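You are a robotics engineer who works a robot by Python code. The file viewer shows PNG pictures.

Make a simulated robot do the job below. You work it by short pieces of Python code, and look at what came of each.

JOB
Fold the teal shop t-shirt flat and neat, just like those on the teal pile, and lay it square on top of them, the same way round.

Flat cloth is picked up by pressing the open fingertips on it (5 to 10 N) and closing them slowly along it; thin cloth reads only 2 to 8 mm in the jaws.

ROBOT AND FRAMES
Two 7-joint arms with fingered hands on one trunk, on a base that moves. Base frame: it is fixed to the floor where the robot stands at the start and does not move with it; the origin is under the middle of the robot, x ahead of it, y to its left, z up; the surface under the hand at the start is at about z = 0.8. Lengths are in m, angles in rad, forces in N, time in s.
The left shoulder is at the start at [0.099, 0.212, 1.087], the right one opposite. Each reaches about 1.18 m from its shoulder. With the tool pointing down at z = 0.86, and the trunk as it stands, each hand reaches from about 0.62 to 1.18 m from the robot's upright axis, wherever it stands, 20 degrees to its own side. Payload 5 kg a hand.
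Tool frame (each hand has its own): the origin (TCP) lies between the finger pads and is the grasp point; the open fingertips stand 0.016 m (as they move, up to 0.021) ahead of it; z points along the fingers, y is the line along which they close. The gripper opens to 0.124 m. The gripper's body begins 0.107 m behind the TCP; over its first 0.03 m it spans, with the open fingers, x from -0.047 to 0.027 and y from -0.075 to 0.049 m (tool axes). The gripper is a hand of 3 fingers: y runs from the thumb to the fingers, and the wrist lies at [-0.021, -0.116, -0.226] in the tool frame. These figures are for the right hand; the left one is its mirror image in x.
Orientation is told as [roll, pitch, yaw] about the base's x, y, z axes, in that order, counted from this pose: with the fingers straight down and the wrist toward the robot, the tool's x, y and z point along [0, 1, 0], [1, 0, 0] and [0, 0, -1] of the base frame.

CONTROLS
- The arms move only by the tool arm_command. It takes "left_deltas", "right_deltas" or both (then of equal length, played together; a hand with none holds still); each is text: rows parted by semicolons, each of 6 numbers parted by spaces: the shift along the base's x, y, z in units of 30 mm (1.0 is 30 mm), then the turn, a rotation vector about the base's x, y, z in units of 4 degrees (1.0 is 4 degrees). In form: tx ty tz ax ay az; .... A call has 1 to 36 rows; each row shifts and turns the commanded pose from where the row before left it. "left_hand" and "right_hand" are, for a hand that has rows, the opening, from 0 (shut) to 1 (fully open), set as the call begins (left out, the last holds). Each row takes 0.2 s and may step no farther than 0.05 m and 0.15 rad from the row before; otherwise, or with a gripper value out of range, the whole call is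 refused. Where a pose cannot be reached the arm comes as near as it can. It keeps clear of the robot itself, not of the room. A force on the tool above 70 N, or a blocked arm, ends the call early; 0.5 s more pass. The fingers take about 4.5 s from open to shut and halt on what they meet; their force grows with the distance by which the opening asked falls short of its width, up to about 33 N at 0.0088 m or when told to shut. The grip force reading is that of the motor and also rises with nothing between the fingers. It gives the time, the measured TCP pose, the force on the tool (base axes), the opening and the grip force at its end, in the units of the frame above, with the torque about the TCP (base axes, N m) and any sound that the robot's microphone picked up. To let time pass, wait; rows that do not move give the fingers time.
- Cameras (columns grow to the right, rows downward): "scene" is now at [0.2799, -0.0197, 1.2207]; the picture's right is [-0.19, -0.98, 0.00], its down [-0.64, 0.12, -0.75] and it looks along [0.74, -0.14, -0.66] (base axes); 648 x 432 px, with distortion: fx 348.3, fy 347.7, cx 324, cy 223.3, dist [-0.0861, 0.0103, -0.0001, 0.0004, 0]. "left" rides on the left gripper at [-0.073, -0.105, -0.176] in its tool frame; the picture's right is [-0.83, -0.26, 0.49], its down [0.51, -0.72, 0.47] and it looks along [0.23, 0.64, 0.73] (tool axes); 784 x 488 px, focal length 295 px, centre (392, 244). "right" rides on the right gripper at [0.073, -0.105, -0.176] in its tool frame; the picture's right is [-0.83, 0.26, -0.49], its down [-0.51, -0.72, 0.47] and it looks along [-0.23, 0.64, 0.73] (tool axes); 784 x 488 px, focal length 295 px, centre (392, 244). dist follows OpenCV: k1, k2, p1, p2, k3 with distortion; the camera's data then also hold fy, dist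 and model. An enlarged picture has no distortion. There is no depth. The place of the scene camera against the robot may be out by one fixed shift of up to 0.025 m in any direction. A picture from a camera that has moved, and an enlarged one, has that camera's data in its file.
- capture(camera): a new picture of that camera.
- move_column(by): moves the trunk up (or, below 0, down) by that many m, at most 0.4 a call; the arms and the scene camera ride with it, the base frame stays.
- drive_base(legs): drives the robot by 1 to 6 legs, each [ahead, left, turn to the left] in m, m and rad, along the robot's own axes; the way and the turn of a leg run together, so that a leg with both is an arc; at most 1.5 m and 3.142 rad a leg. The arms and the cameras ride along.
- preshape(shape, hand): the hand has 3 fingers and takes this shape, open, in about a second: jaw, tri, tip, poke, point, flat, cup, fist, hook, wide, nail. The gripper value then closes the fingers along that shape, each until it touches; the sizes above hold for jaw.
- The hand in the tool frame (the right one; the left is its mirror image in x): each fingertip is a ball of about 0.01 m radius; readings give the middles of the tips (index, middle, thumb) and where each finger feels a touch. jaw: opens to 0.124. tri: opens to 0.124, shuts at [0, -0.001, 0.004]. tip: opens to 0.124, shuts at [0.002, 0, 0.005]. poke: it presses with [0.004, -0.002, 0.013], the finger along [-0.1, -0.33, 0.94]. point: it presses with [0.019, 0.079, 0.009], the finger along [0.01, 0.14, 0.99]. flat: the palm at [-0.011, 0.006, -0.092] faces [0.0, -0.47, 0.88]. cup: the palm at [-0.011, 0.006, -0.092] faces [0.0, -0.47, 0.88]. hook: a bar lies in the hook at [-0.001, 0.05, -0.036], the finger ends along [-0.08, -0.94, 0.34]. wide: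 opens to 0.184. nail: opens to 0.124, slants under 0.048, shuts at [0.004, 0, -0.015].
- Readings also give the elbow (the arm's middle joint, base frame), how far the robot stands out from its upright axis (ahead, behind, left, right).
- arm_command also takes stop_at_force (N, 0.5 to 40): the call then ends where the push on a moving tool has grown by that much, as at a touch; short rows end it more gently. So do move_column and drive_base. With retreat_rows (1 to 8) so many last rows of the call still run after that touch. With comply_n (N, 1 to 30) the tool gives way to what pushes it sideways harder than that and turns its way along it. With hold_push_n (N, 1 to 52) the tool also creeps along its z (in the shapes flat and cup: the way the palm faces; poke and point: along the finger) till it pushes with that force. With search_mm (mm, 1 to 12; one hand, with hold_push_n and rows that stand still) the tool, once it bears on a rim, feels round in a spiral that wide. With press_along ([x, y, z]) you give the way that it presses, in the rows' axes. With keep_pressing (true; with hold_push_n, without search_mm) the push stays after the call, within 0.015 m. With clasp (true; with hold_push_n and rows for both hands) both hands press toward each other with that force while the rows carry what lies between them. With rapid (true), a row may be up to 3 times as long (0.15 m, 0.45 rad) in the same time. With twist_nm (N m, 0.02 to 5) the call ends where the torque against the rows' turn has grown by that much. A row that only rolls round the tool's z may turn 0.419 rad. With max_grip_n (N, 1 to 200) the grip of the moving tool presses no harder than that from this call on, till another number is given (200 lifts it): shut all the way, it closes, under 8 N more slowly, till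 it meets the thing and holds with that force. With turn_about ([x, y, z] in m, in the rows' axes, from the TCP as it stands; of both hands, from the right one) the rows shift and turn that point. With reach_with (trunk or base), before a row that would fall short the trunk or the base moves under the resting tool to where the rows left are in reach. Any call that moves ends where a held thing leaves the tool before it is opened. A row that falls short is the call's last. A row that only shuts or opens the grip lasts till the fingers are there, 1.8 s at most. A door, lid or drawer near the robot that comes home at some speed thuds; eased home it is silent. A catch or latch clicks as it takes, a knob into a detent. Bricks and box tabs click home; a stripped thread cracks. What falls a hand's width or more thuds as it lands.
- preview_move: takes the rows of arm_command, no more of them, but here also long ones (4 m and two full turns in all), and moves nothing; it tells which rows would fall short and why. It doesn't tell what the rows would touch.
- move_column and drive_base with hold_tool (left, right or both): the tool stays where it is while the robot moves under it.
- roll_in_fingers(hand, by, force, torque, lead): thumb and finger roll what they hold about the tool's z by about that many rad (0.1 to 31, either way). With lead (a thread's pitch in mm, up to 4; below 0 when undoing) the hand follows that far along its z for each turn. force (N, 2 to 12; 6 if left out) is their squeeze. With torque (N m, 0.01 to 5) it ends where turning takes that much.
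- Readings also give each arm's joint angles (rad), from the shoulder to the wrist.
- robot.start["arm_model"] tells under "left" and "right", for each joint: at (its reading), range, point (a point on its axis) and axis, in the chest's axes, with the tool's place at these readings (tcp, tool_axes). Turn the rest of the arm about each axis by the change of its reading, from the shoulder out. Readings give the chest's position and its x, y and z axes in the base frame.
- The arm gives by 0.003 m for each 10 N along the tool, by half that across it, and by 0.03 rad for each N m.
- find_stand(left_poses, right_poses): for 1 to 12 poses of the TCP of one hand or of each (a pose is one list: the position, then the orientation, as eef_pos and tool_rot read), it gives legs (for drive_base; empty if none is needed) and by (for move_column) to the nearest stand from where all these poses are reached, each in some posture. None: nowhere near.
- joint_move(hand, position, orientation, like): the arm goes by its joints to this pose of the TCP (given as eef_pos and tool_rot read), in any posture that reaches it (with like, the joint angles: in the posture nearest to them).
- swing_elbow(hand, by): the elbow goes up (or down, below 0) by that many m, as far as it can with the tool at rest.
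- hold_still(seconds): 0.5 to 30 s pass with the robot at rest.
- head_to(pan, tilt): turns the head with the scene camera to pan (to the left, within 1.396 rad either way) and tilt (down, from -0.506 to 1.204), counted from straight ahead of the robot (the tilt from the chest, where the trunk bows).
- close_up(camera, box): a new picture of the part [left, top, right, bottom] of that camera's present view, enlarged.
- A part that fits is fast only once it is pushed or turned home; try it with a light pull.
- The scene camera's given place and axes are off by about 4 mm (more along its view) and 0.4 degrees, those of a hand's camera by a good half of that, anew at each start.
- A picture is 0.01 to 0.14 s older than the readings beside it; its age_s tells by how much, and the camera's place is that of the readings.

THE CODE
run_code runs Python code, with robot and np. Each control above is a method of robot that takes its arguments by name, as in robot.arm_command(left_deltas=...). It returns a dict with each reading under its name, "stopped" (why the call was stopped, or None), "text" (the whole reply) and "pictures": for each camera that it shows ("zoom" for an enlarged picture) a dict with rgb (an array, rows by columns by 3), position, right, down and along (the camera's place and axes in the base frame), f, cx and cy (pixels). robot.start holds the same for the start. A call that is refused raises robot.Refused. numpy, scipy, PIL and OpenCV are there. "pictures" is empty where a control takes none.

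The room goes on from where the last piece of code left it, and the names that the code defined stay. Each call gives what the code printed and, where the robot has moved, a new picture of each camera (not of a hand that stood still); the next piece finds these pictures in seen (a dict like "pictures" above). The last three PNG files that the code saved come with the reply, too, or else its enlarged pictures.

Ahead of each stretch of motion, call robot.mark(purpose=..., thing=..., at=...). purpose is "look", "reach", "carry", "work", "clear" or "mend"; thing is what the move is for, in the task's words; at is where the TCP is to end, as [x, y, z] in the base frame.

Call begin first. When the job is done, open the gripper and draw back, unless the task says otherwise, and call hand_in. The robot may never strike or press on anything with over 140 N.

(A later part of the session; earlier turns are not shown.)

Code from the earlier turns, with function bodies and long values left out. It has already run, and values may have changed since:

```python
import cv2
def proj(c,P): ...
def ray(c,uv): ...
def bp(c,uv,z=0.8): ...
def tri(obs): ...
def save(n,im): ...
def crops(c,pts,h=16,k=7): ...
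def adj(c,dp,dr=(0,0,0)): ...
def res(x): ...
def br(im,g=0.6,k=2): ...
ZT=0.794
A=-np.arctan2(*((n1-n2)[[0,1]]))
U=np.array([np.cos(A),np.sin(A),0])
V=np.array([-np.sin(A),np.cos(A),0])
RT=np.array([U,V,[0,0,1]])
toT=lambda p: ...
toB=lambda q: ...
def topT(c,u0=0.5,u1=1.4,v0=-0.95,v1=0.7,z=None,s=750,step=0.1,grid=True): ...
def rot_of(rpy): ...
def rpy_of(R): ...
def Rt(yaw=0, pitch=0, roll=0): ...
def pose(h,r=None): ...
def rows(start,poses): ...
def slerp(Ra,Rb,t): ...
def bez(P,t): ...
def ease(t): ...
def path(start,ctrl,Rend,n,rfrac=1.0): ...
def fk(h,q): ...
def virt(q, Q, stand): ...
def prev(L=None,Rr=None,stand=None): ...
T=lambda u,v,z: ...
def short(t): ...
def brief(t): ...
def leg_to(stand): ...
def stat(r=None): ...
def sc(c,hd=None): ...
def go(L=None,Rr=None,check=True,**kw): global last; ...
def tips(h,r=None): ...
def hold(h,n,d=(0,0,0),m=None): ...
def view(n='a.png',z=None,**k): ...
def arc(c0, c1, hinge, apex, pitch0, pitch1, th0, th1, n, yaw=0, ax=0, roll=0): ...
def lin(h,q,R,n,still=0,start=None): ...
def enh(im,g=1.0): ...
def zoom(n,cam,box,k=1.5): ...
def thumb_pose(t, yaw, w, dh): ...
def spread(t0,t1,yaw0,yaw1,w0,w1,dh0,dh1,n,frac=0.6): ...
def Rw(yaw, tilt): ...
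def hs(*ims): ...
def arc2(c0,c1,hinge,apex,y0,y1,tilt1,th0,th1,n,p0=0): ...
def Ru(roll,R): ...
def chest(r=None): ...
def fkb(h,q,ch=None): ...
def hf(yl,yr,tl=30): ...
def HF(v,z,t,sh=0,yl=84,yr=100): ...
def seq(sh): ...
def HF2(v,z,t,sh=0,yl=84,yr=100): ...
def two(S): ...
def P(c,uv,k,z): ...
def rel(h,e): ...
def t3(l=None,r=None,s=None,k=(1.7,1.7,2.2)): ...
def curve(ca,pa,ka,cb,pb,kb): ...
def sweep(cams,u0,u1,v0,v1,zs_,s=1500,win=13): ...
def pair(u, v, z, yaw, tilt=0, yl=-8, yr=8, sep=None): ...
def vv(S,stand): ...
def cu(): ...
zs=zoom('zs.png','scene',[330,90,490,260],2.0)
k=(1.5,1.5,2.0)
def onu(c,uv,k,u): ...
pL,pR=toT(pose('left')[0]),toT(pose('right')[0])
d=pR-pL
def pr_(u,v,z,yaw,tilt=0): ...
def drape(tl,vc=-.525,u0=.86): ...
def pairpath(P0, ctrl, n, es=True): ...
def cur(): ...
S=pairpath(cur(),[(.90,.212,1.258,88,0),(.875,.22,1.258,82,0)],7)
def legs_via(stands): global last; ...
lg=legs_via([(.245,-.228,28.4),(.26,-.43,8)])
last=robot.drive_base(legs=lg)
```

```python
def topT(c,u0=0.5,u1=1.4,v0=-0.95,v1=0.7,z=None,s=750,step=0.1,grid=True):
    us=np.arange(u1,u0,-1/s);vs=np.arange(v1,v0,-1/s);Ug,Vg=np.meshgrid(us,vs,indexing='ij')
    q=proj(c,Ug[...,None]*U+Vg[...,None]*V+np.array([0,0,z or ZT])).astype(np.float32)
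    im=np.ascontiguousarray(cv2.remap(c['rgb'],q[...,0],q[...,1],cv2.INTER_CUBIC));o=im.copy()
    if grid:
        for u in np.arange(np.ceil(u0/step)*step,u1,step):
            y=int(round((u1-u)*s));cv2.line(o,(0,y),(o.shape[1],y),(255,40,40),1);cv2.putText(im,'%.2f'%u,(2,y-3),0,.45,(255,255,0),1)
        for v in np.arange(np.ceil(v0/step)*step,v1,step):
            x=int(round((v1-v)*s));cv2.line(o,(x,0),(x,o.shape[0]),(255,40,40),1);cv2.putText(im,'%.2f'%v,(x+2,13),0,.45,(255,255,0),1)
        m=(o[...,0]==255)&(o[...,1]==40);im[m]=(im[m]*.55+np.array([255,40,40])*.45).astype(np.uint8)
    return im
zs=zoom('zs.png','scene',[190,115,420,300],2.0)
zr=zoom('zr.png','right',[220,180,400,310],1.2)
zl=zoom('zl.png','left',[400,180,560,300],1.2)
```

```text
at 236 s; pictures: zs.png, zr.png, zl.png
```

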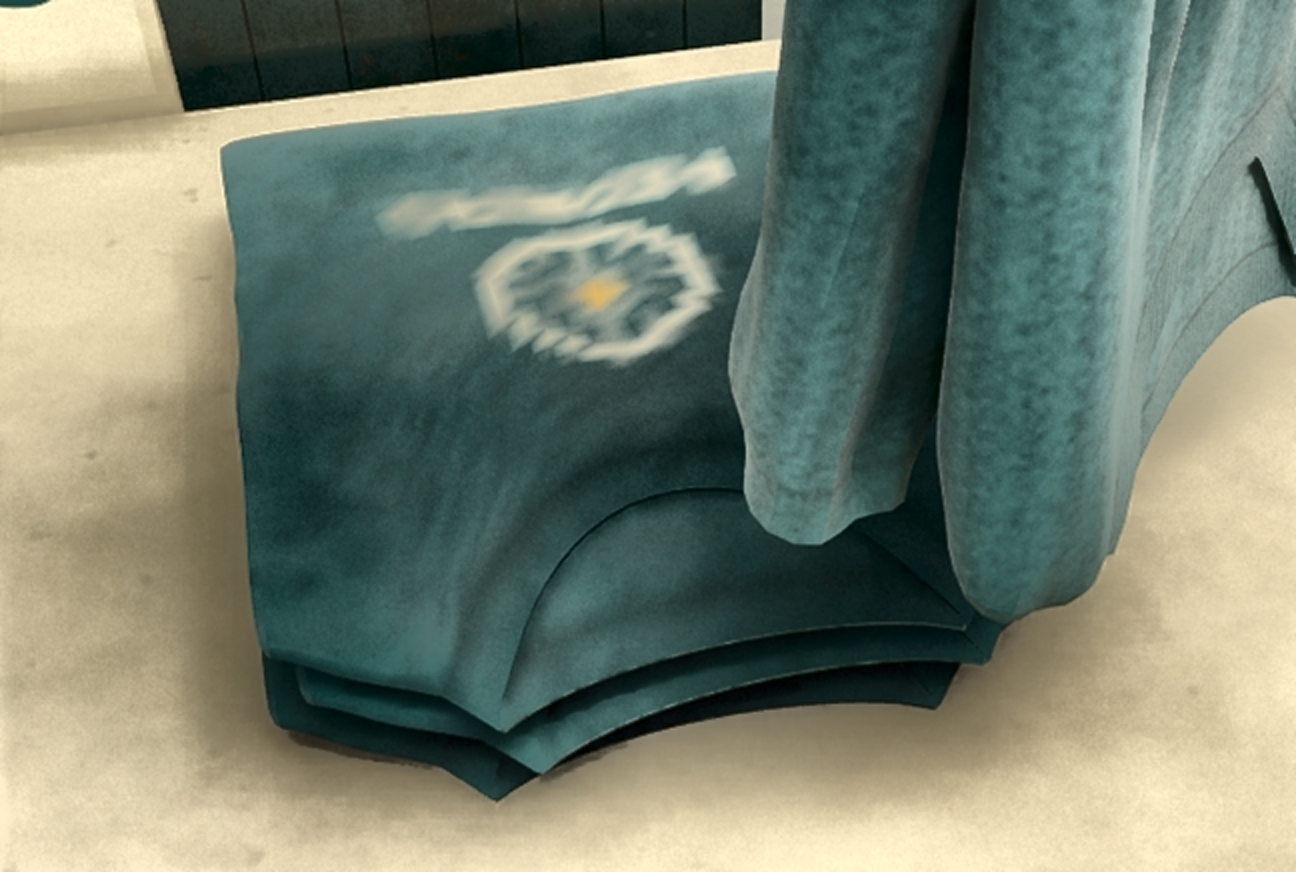

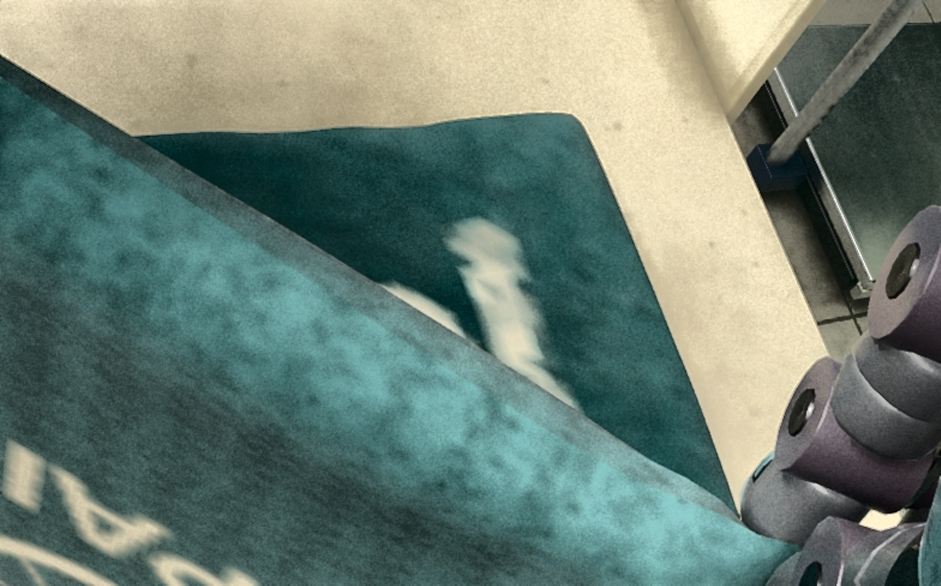

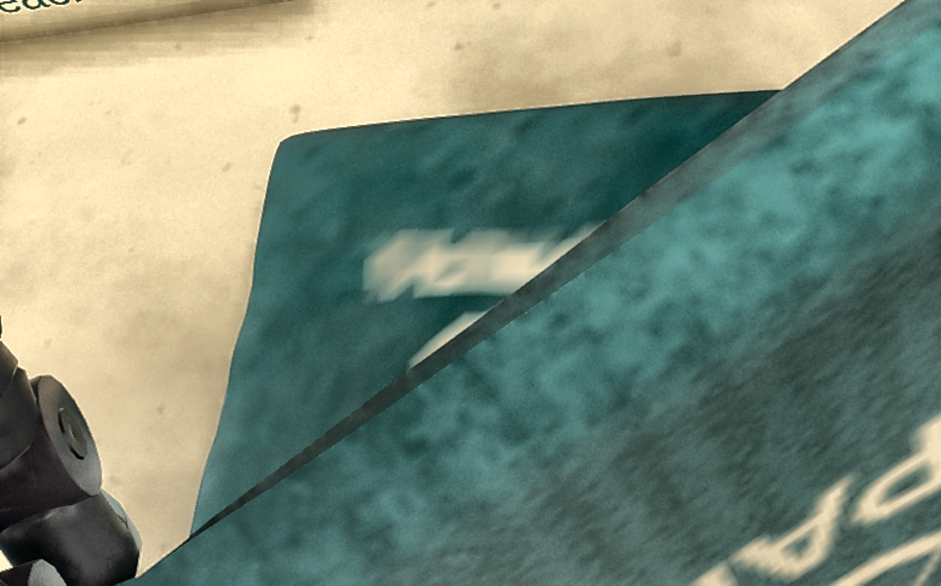

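```python
k=(1.2,1.2,2.0)
print('far-left corner',*t3((284,139),(574,115),(226,146),k))
print('text left',*t3((366,262),(478,219),(380,215),k))
for z in(.835,.845,.853):
    print(z,'tips',P(zs,(505,730),2,z)[:2],P(zs,(965,628),2,z)[:2],'hub',P(zs,(600,293),2,z)[:2],'sh',P(zs,(262,650),2,z)[:2],'left',P(zs,(238,400),2,z)[:2],P(zs,(222,155),2,z)[:2])
    print('   far edge',P(zs,(240,140),2,z)[:2],P(zs,(775,72),2,z)[:2],'L',P(zl,(300,133),1.2,z)[:2],P(zl,(778,90),1.2,z)[:2],'R',P(zr,(585,135),1.2,z)[:2],P(zr,(735,505),1.2,z)[:2])
    print('   left edge L',P(zl,(277,155),1.2,z)[:2],P(zl,(192,535),1.2,z)[:2],'R',P(zr,(555,112),1.2,z)[:2],P(zr,(135,135),1.2,z)[:2])
print('bottom tips',P(zs,(497,800),2,.80),P(zs,(937,709),2,.80),'sh',P(zs,(275,725),2,.80))
print('mid tips',P(zs,(540,773),2,.82),P(zs,(988,662),2,.82))
view('a.png',z=0.848,u0=0.7,u1=1.35,v0=-0.85,v1=-0.25,s=1400)
```

```text
far-left corner [ 1.1945 -0.38    0.8513] [0.0034 0.0014 0.002 ]
text left [ 1.1176 -0.4391  0.8517] [0.0038 0.0023 0.0015]
0.835 tips [ 0.8439 -0.4453] [ 0.8467 -0.5924] hub [ 1.061  -0.5199] sh [ 0.8962 -0.3777] left [ 1.0279 -0.3763] [ 1.215  -0.3775]
   far edge [ 1.2269 -0.386 ] [ 1.2266 -0.6427] L [ 1.2118 -0.3765] [ 1.2138 -0.6094] R [ 1.2052 -0.3852] [ 1.2082 -0.6203]
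   left edge L [ 1.1985 -0.3656] [ 0.9792 -0.3652] R [ 1.1921 -0.3682] [ 0.9715 -0.3669]
0.845 tips [ 0.8352 -0.4448] [ 0.8379 -0.5879] hub [ 1.0464 -0.5173] sh [ 0.8861 -0.3791] left [ 1.0142 -0.3777] [ 1.1962 -0.3789]
   far edge [ 1.2078 -0.3871] [ 1.2075 -0.6368] L [ 1.2046 -0.3817] [ 1.2066 -0.6107] R [ 1.1992 -0.3914] [ 1.2021 -0.6226]
   left edge L [ 1.1915 -0.371 ] [ 0.9759 -0.3706] R [ 1.1862 -0.3746] [ 0.9693 -0.3734]
0.853 tips [ 0.8282 -0.4444] [ 0.8309 -0.5843] hub [ 1.0347 -0.5153] sh [ 0.878  -0.3802] left [ 1.0032 -0.3788] [ 1.1811 -0.3799]
   far edge [ 1.1924 -0.388 ] [ 1.1922 -0.6321] L [ 1.1989 -0.3858] [ 1.2008 -0.6118] R [ 1.1943 -0.3963] [ 1.1972 -0.6244]
   left edge L [ 1.1859 -0.3753] [ 0.9733 -0.3749] R [ 1.1815 -0.3798] [ 0.9675 -0.3786]
bottom tips [ 0.8468 -0.4399  0.8   ] [ 0.8453 -0.5856  0.8   ] sh [ 0.8964 -0.3752  0.8   ]
mid tips [ 0.8374 -0.4534  0.82  ] [ 0.8437 -0.6007  0.82  ]
at 236 s; pictures: a.png
```

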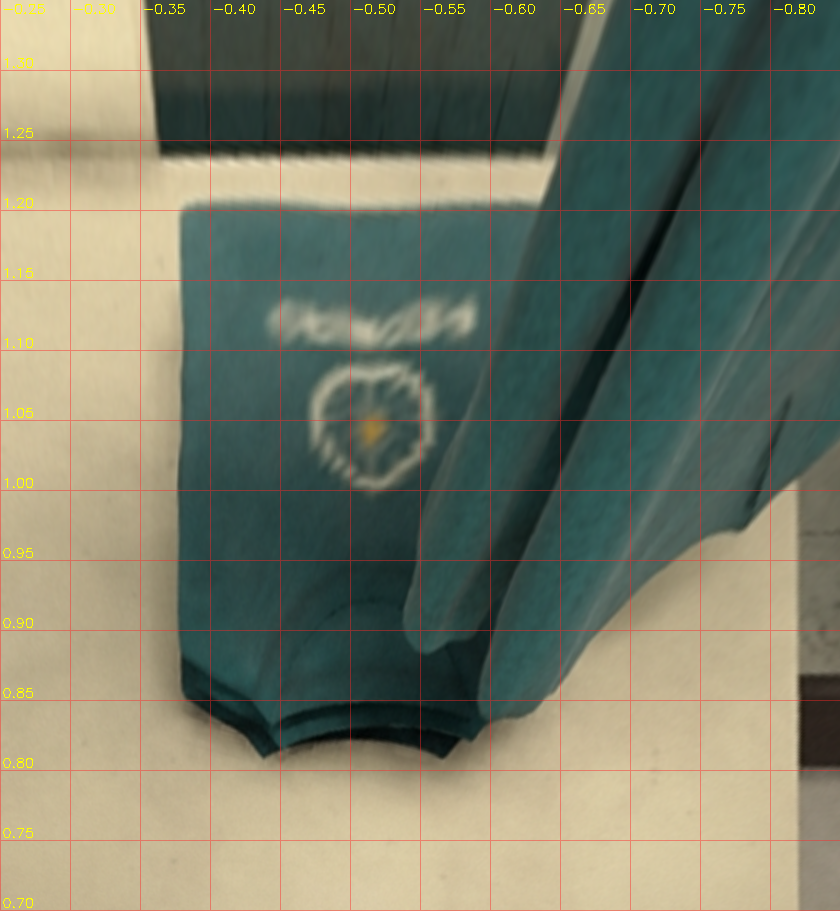

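```python
S=pairpath(cur(),[(.85,-.60,1.258,25,0),(.80,-.519,1.255,0,0)],16)
print(brief(prev(*two(S+drape(25,-.519)[1:]))))
go(*two(S));print(cur())
zs=zoom('zs.png','scene',[150,0,450,330],2.0)
```

```text
OK
t 239.3 stopped None
left [ 0.7996 -0.4131  1.2551] ypr [-6.9  0.1  0. ] F [-0.3 -0.2 -1. ] w 0.0 g 33.3 q [2.763, 0.49, -1.229, 1.997, 1.66, -1.723, 1.3] elb [0.66 0.04 1.33]
right [ 0.8003 -0.6252  1.2548] ypr [ 5.  -0.2  0.1] F [-0.2 -0.2 -0.9] w 0.0 g 32.9 q [0.216, 1.983, 1.3, 2.171, 1.831, -1.649, 1.035] elb [ 0.54 -1.03  1.29]
base [ 0.2582 -0.4304] 8.0 chest [ 0.3396 -0.4172  1.1016]
[np.float64(0.7999891008348929), np.float64(-0.5191745670247914), np.float64(1.25495), np.float64(0.19219892928090587), 0]
at 240 s; pictures: scene, right, left, zs.png
```

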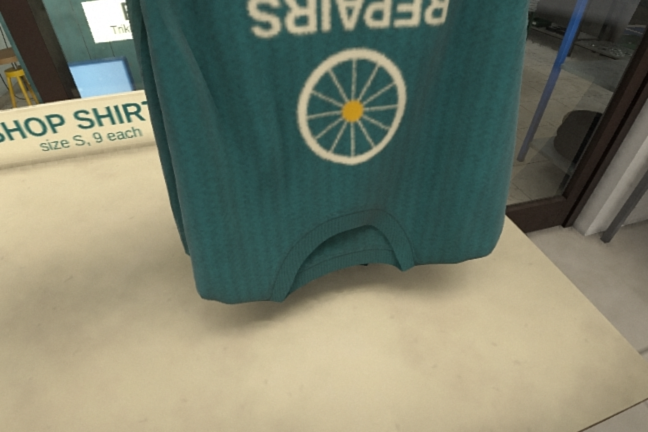

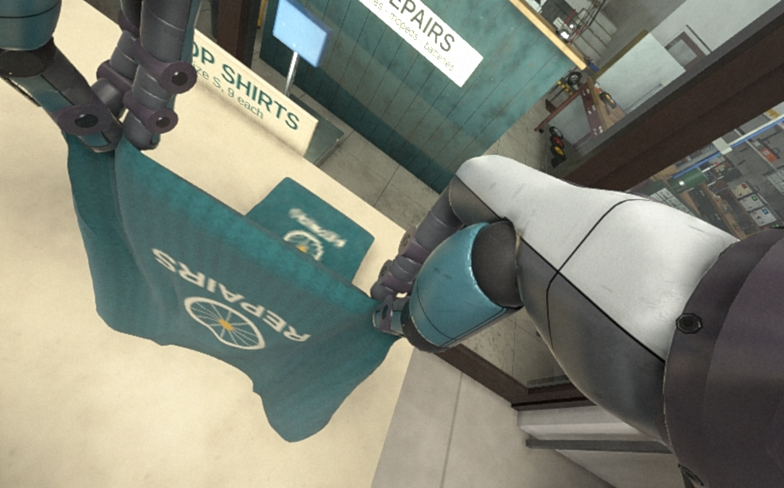

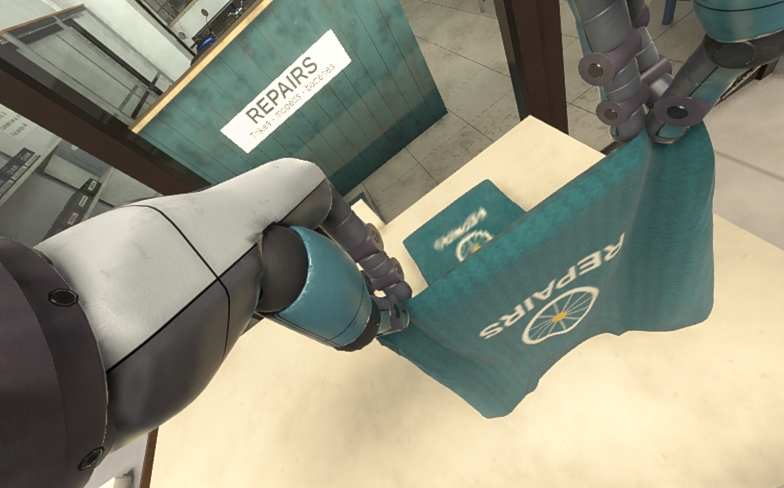

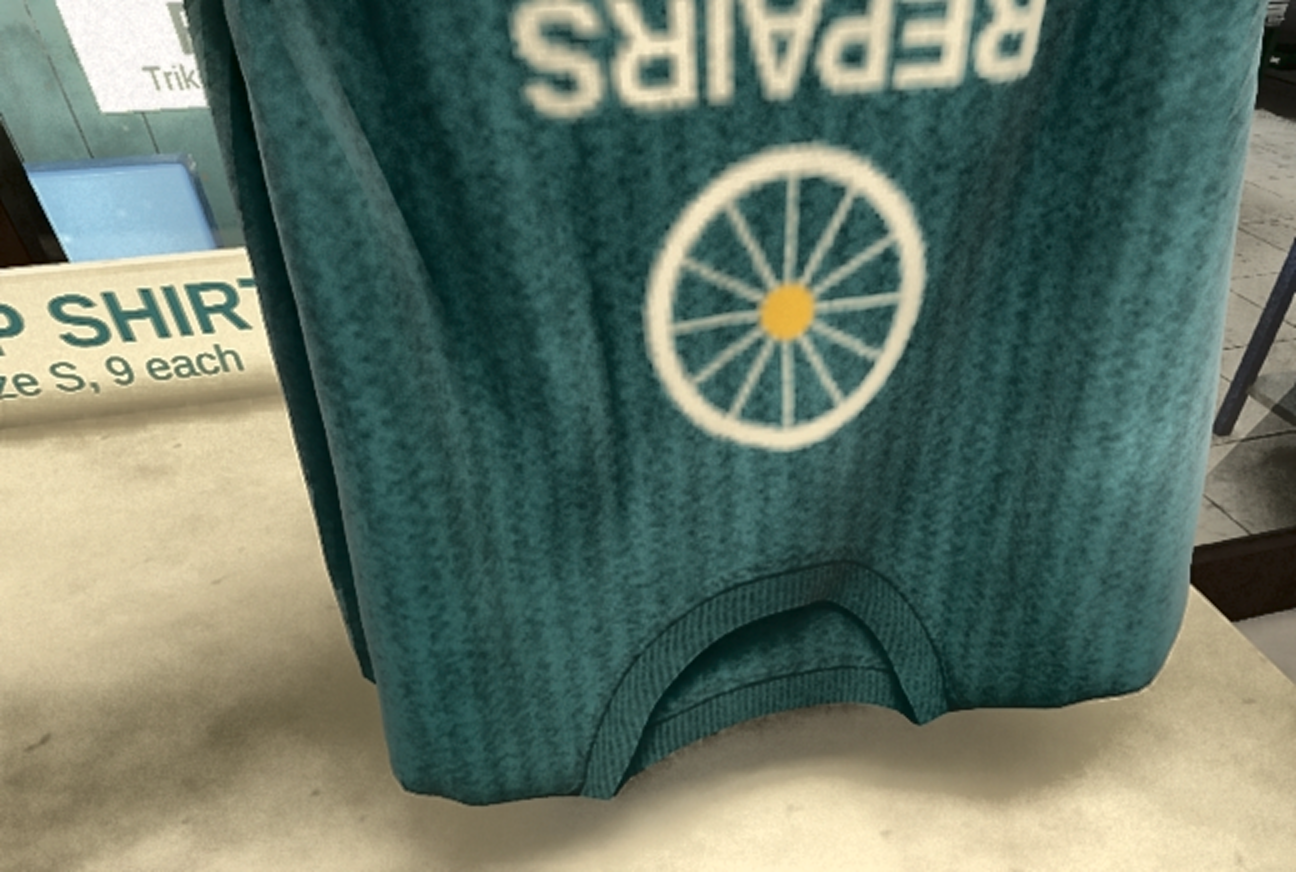

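```python
last=robot.hold_still(seconds=1.0)
zs=zoom('zs.png','scene',[130,0,530,330],2.0)
zl=zoom('zl.png','left',[390,165,730,430],1.7)
zr=zoom('zr.png','right',[70,165,410,450],1.7)
```

```text
at 243 s; pictures: scene, zs.png, zl.png, zr.png
```

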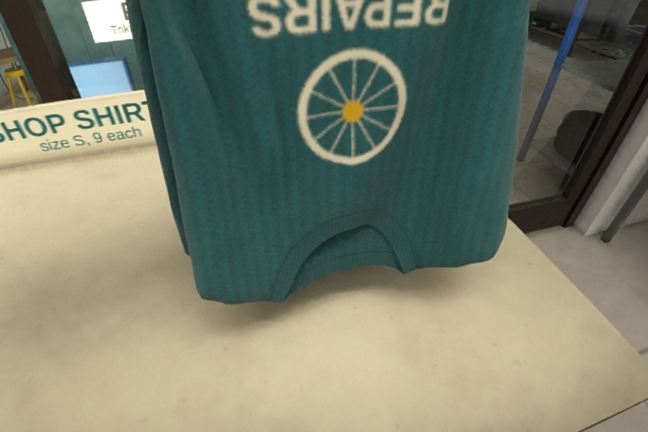

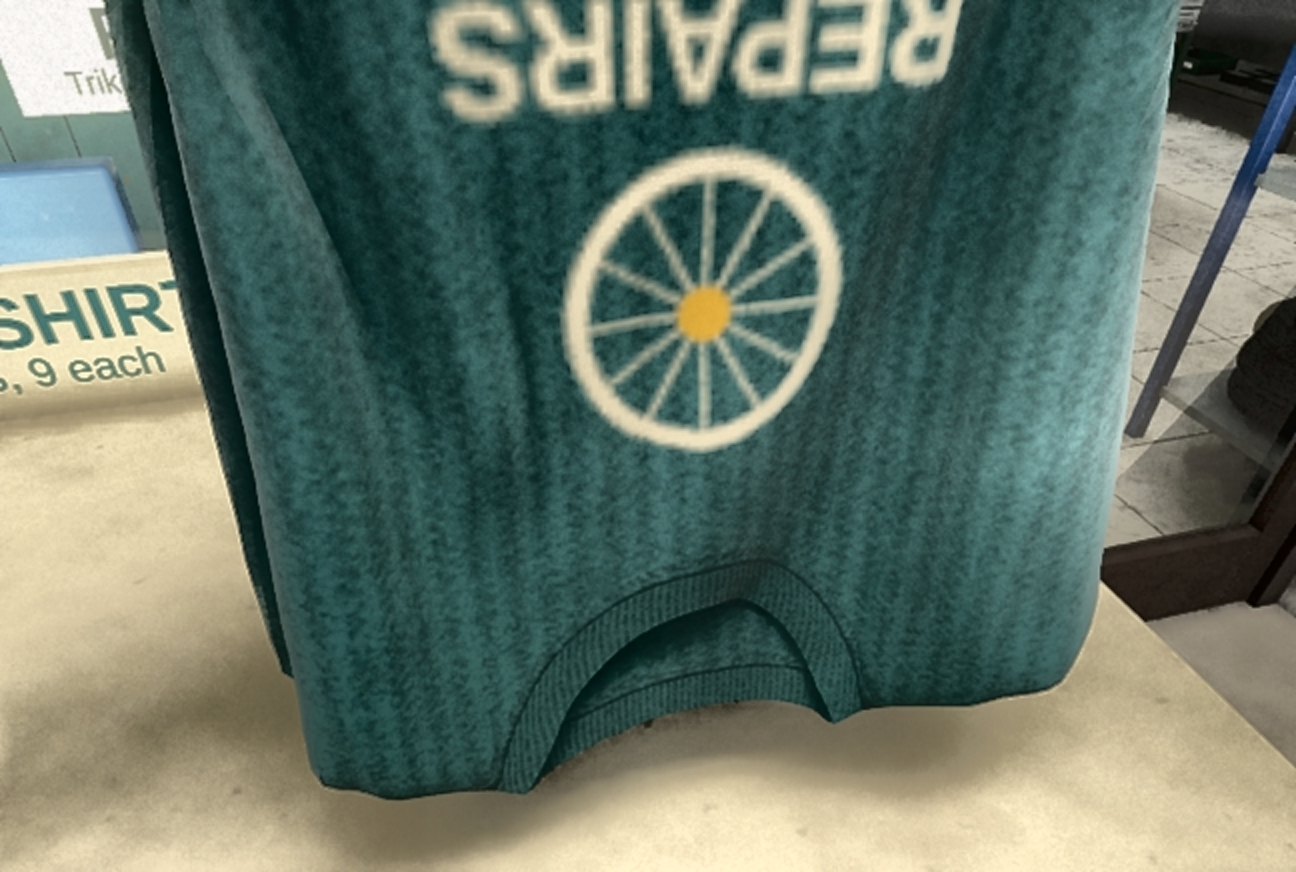

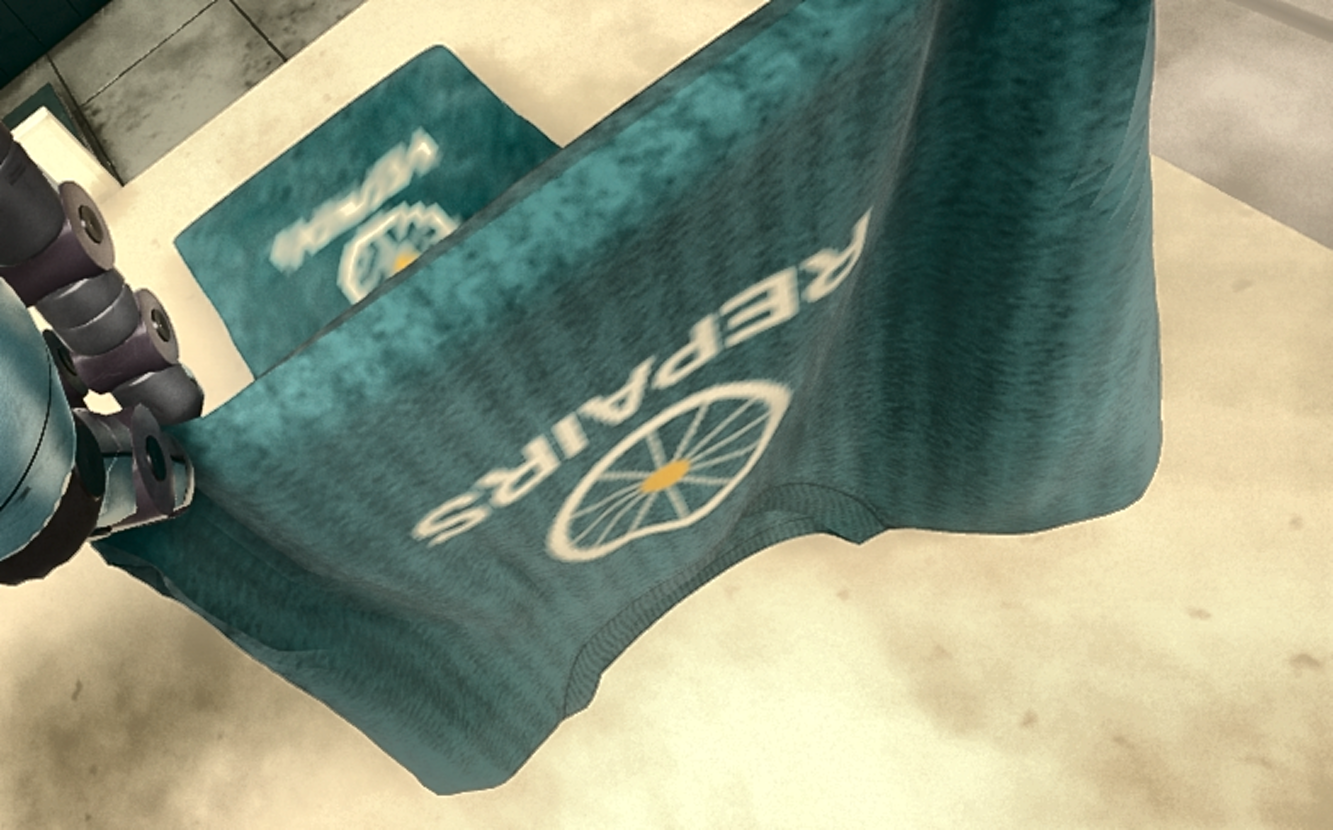

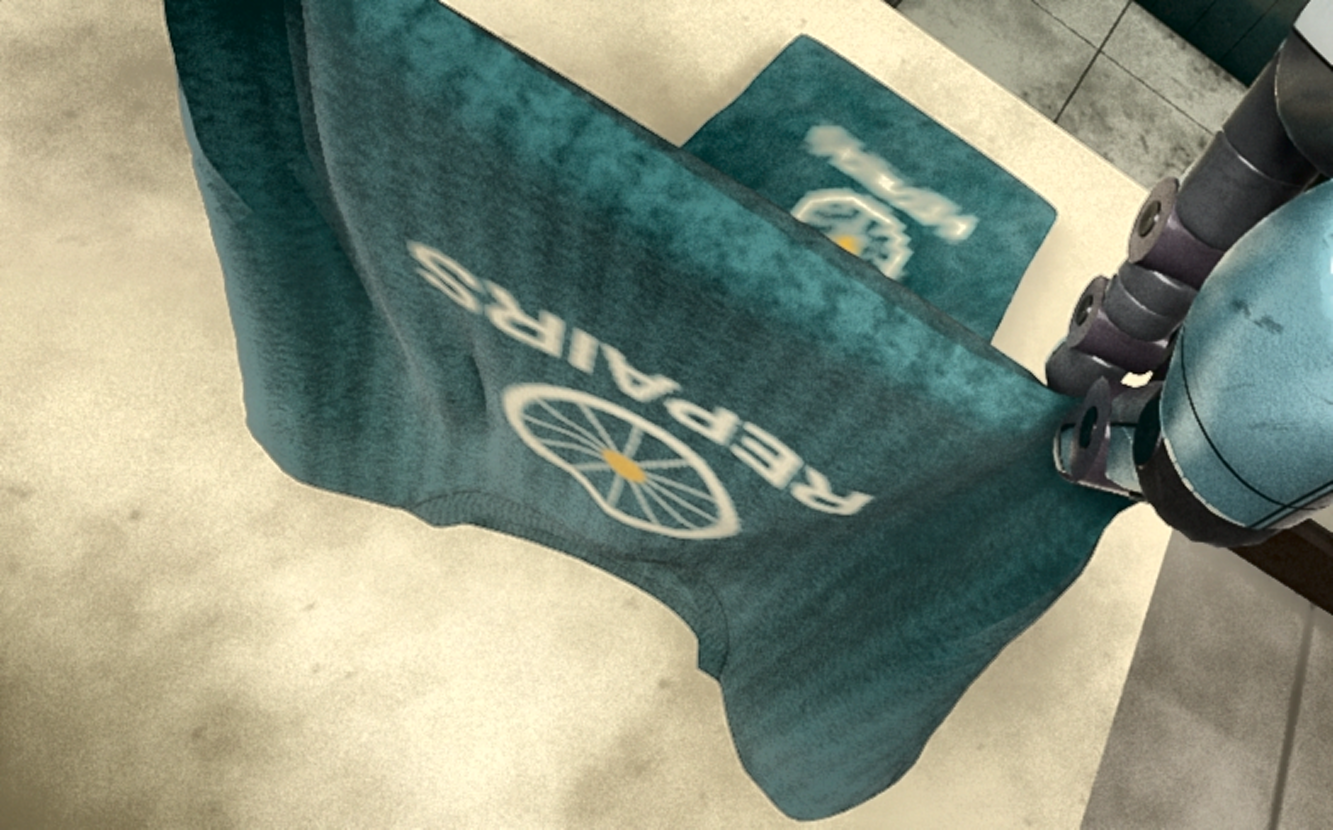

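```python
k=(1.7,1.7,2.0)
print('L tip',*t3((587,707),(437,526),(528,792),k));print('R tip',*t3((860,544),(699,667),(836,722),k))
print('hub',*t3((665,477),(625,467),(704,314),k))
print('L sh',*t3((440,794),(250,430),(325,785),k));print('R sh',*t3((1140,500),(830,815),(1065,683),k))
print('R sh2',*t3((1030,534),(795,820),(970,705),k))
print('pile far L',*t3((175,242),(803,35),None,k));print('pile far R',*t3((440,45),(1057,212),None,k))
print('hem left edge',onu(zs,(290,675),2,.82),onu(zs,(290,675),2,.84))
```

```text
L tip [ 0.763  -0.4457  0.8699] [0.0027 0.0026 0.0008]
R tip [ 0.7628 -0.5971  0.8716] [0.003  0.0016 0.0014]
hub [ 0.7783 -0.5223  1.0809] [0.003  0.0027 0.0008]
L sh [ 0.7563 -0.3664  0.9137] [0.0022 0.0027 0.0008]
R sh [ 0.7258 -0.6838  0.9122] [0.0087 0.0069 0.0021]
R sh2 [ 0.7309 -0.6575  0.8949] [0.0147 0.023  0.0102]
pile far L [ 1.2379 -0.3706  0.7998] [0. 0.]
pile far R [ 1.2293 -0.6552  0.8108] [0. 0.]
hem left edge [ 0.82  -0.353  0.917] [ 0.84  -0.348  0.897]
at 243 s; pictures: none, as the robot has not moved
```

```python
print('cam',toT(zs['position']))
print('left shoulder line (scene vs left)')
curve(zs,[(498,790),(450,795),(400,799),(360,790),(325,785)],2.0,zl,[(587,707),(563,719),(530,755),(505,785),(470,793),(440,794),(425,778)],1.7)
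print('left shoulder line (scene vs right)')
curve(zs,[(498,790),(450,795),(400,799),(360,790),(325,785)],2.0,zr,[(437,526),(405,510),(350,495),(300,480),(270,455),(250,430),(245,400)],1.7)
print('right shoulder line (scene vs left)')
curve(zs,[(862,707),(920,705),(970,705),(1020,693),(1060,685)],2.0,zl,[(860,544),(888,528),(950,530),(1030,534),(1090,519),(1130,508),(1148,490),(1160,450)],1.7)
print('right shoulder line (scene vs right)')
curve(zs,[(862,707),(920,705),(970,705),(1020,693),(1060,685)],2.0,zr,[(699,667),(720,682),(728,735),(745,775),(780,812),(800,821),(835,815),(880,795),(915,765)],1.7)
for u in(.74,.76,.78,.80):
    print(u,'left sil',[onu(zs,p,2,u)[1:] for p in((160,20),(210,240),(265,520),(300,700))],'right sil',[onu(zs,p,2,u)[1:] for p in((1172,20),(1135,280),(1103,560),(1080,655))])
```

```text
cam [ 0.5252 -0.4273  1.2005]
left shoulder line (scene vs left)
   (498, 790) [ 0.7622 -0.4327  0.8788] 0.0
   (450, 795) [ 0.756  -0.4125  0.8911] 0.0001
   (400, 799) [ 0.7482 -0.3935  0.9063] 0.0
   (360, 790) [ 0.7504 -0.3796  0.9145] 0.0001
   (325, 785) [ 0.7558 -0.3665  0.9156] 0.0
left shoulder line (scene vs right)
   (498, 790) [ 0.7603 -0.4327  0.8813] 0.0
   (450, 795) [ 0.7534 -0.4126  0.8946] 0.0
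   (400, 799) [ 0.7492 -0.3933  0.905 ] 0.0001
   (360, 790) [ 0.7518 -0.3793  0.9129] 0.0
   (325, 785) [ 0.7575 -0.366   0.9134] 0.0
right shoulder line (scene vs left)
   (862, 707) [ 0.7593 -0.6084  0.8837] 0.0001
   (920, 705) [ 0.7424 -0.6262  0.8985] 0.0
   (970, 705) [ 0.7299 -0.6419  0.9075] 0.0001
   (1020, 693) [ 0.7235 -0.6596  0.9171] 0.0
   (1060, 685) [ 0.7257 -0.6829  0.9131] 0.0
right shoulder line (scene vs right)
   (862, 707) [ 0.7601 -0.609   0.8828] 0.0001
   (920, 705) [ 0.7416 -0.6257  0.8995] 0.0002
   (970, 705) [ 0.7295 -0.6413  0.9082] 0.0001
   (1020, 693) [ 0.7227 -0.6585  0.9183] 0.0001
   (1060, 685) [ 0.7629 -0.7303  0.8599] 0.0
0.74 left sil [array([-0.393,  1.172]), array([-0.39 ,  1.131]), array([-0.381,  1.055]), array([-0.373,  0.981])] right sil [array([-0.63 ,  1.163]), array([-0.651,  1.094]), array([-0.691,  0.972]), array([-0.704,  0.912])]
0.76 left sil [array([-0.39 ,  1.169]), array([-0.386,  1.124]), array([-0.377,  1.041]), array([-0.368,  0.961])] right sil [array([-0.649,  1.16 ]), array([-0.671,  1.084]), array([-0.716,  0.951]), array([-0.73 ,  0.885])]
0.78 left sil [array([-0.387,  1.166]), array([-0.383,  1.118]), array([-0.373,  1.027]), array([-0.363,  0.941])] right sil [array([-0.668,  1.156]), array([-0.692,  1.074]), array([-0.74,  0.93]), array([-0.756,  0.859])]
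0.8 left sil [array([-0.384,  1.164]), array([-0.38 ,  1.111]), array([-0.369,  1.014]), array([-0.358,  0.92 ])] right sil [array([-0.687,  1.153]), array([-0.713,  1.064]), array([-0.765,  0.908]), array([-0.782,  0.832])]
at 243 s; pictures: none, as the robot has not moved
```

```python
from scipy.interpolate import PchipInterpolator
def way(W,n,e0=True,e1=True):
    W=np.array(W,float);s=np.r_[0,np.cumsum(np.linalg.norm(np.diff(W[:,:3],axis=0),axis=1)+1e-6)];f=PchipInterpolator(s,W)
    return [pr_(*f(s[-1]*ease(i/n))) for i in range(1,n+1)]
vc=-.517
W=[cur(),(.828,vc,1.215,0,0),(.87,vc,1.172,0,2),(.94,vc,1.135,0,6),(1.02,vc,1.085,0,11),(1.10,vc,1.015,0,17)]
go(*two(way(W,22)))
zs=zoom('zs.png','scene',[170,60,470,320],2.0)
view('a.png',z=0.87,u0=0.7,u1=1.35,v0=-0.85,v1=-0.25,s=1400)
```

```text
t 247.8 stopped None
left [ 1.1003 -0.4108  1.0144] ypr [-7.4 16.6 -2. ] F [-0.2 -0.1 -0.7] w 0.0 g 32.9 q [2.381, 0.267, -1.478, 1.319, 1.475, -1.48, 0.808] elb [ 0.77 -0.05  1.18]
right [ 1.0995 -0.6232  1.0148] ypr [ 5.4 16.9  1.5] F [-0.6 -0.3  0.1] w 0.0 g 33.3 q [-0.353, 2.253, 1.084, 1.597, 1.723, -1.267, 0.705] elb [ 0.71 -0.93  1.26]
base [ 0.2582 -0.4304] 8.0 chest [ 0.3393 -0.4172  1.1023]
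at 248 s; pictures: scene, right, left, zs.png, a.png
```

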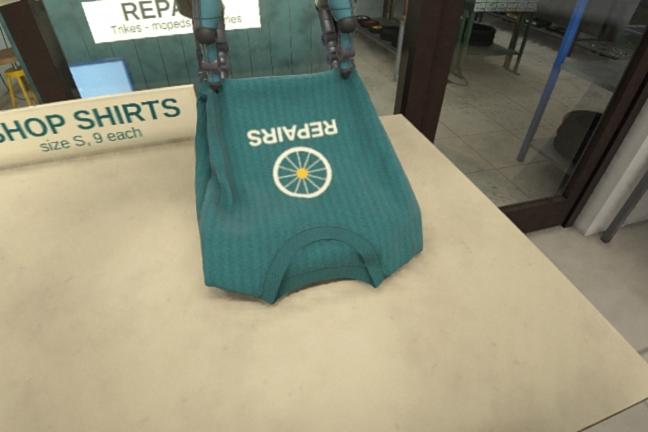

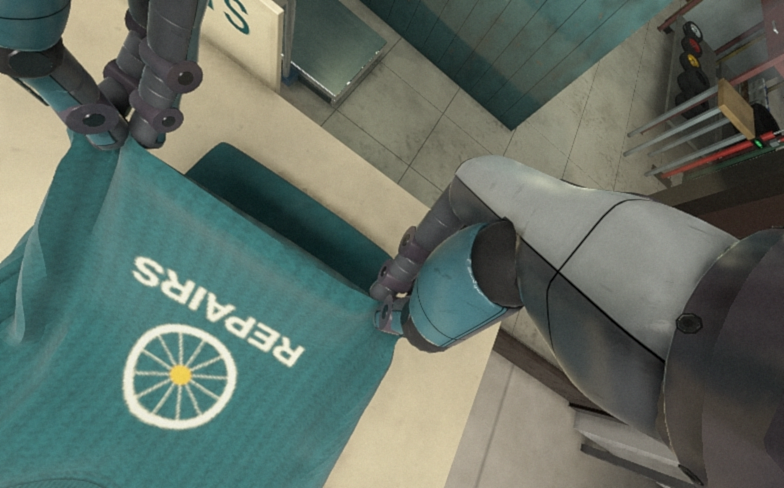

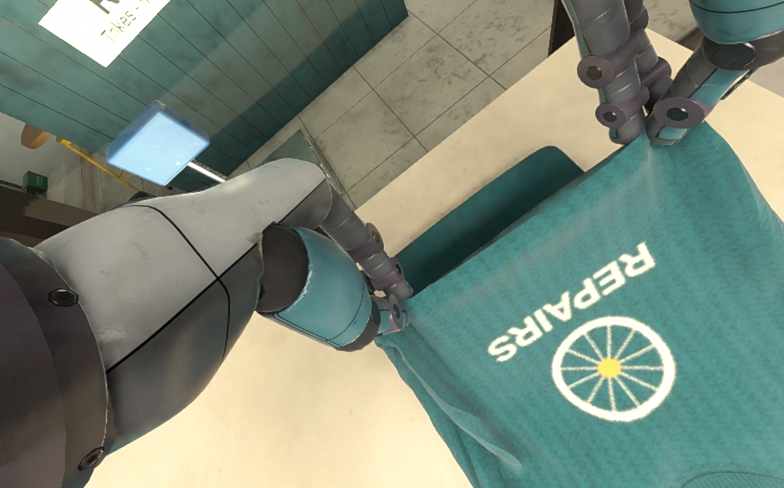

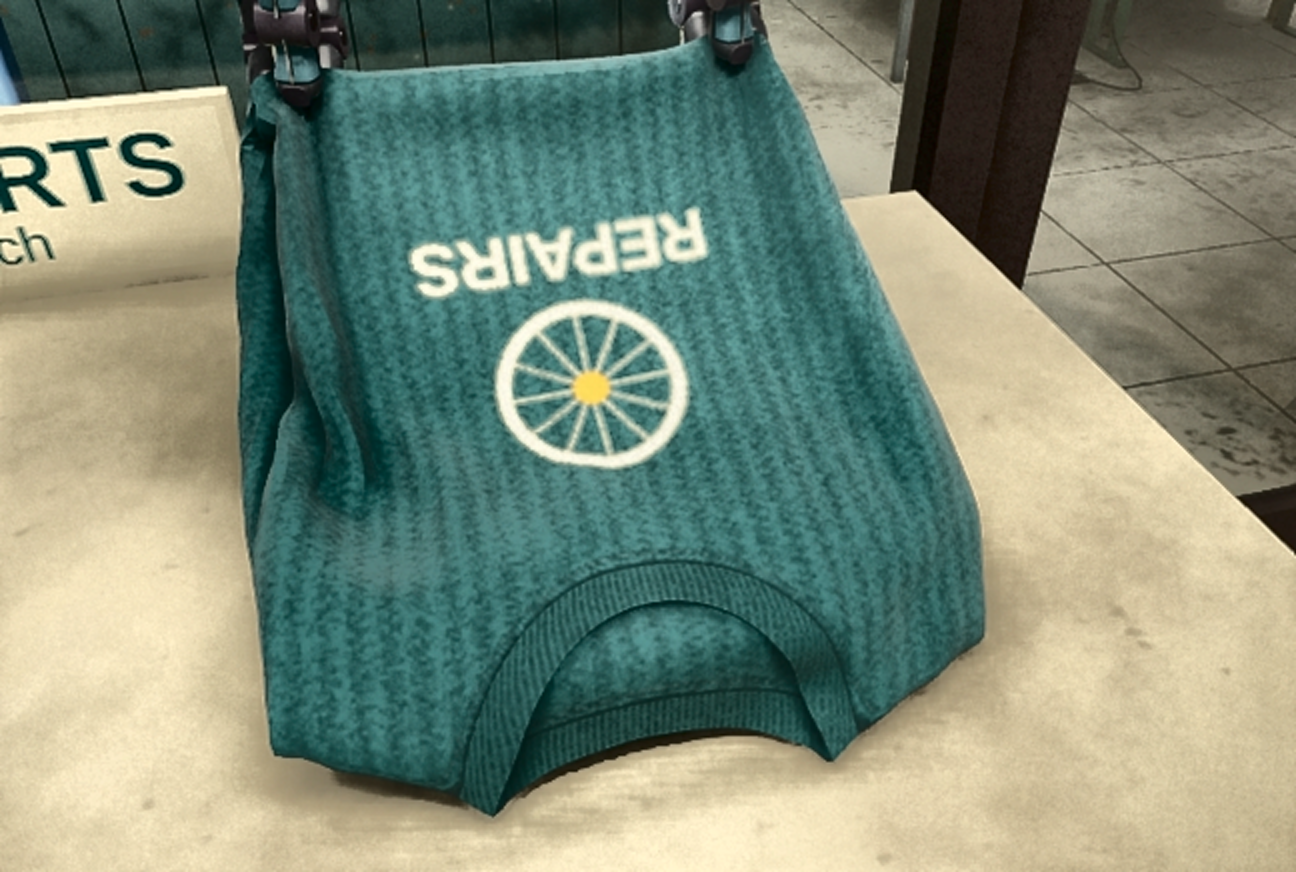

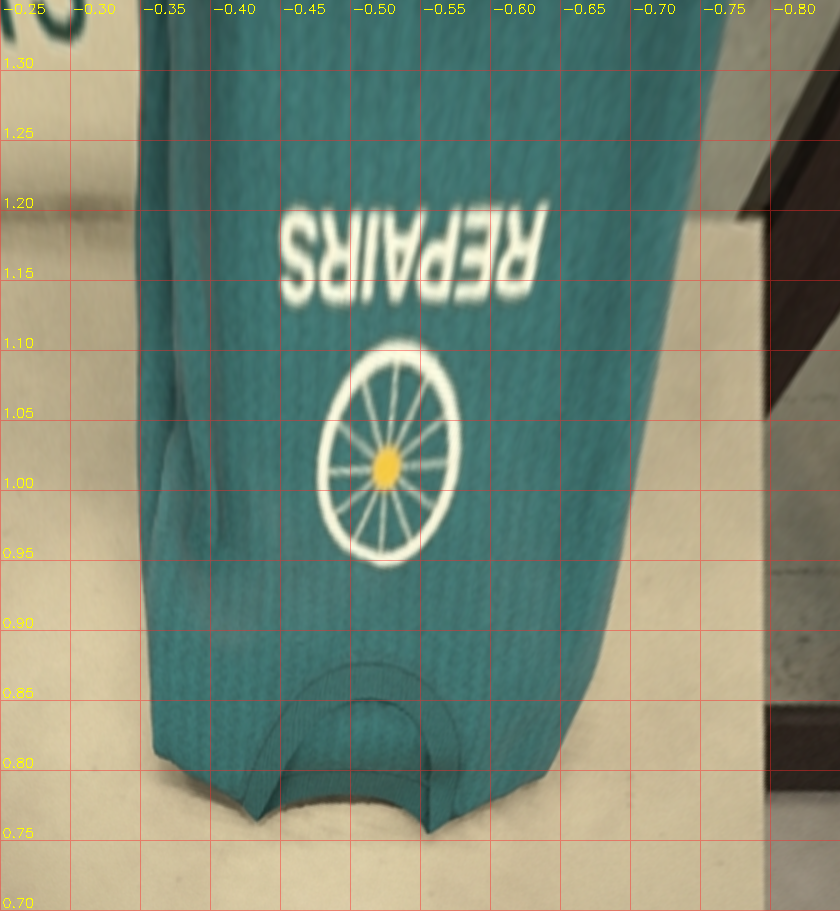

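```python
c=cur();c[4]=17;c[3]=0
W=[c,(1.163,vc,.958,0,22),(1.207,vc,.898,0,26)]
go(*two(way(W,11)))
zs=zoom('zs.png','scene',[170,60,470,320],2.0)
view('a.png',z=0.86,u0=0.7,u1=1.35,v0=-0.85,v1=-0.25,s=1400)
```

```text
t 250.7 stopped None
left [ 1.2063 -0.4104  0.8988] ypr [-7.6 25.9 -3.4] F [-0.7 -0.1 -0.3] w 0.0 g 33.4 q [2.244, -0.031, -1.494, 0.628, 1.508, -1.454, 0.417] elb [ 0.8  -0.19  1.12]
right [ 1.2068 -0.6232  0.8986] ypr [ 5.6 26.1  2.5] F [-0.6 -0.5  0.3] w 0.0 g 32.8 q [-0.639, 2.482, 1.105, 1.098, 1.868, -1.253, 0.435] elb [ 0.8  -0.84  1.19]
base [ 0.2582 -0.4304] 8.0 chest [ 0.3391 -0.4175  1.1027]
at 251 s; pictures: scene, right, left, zs.png, a.png
```

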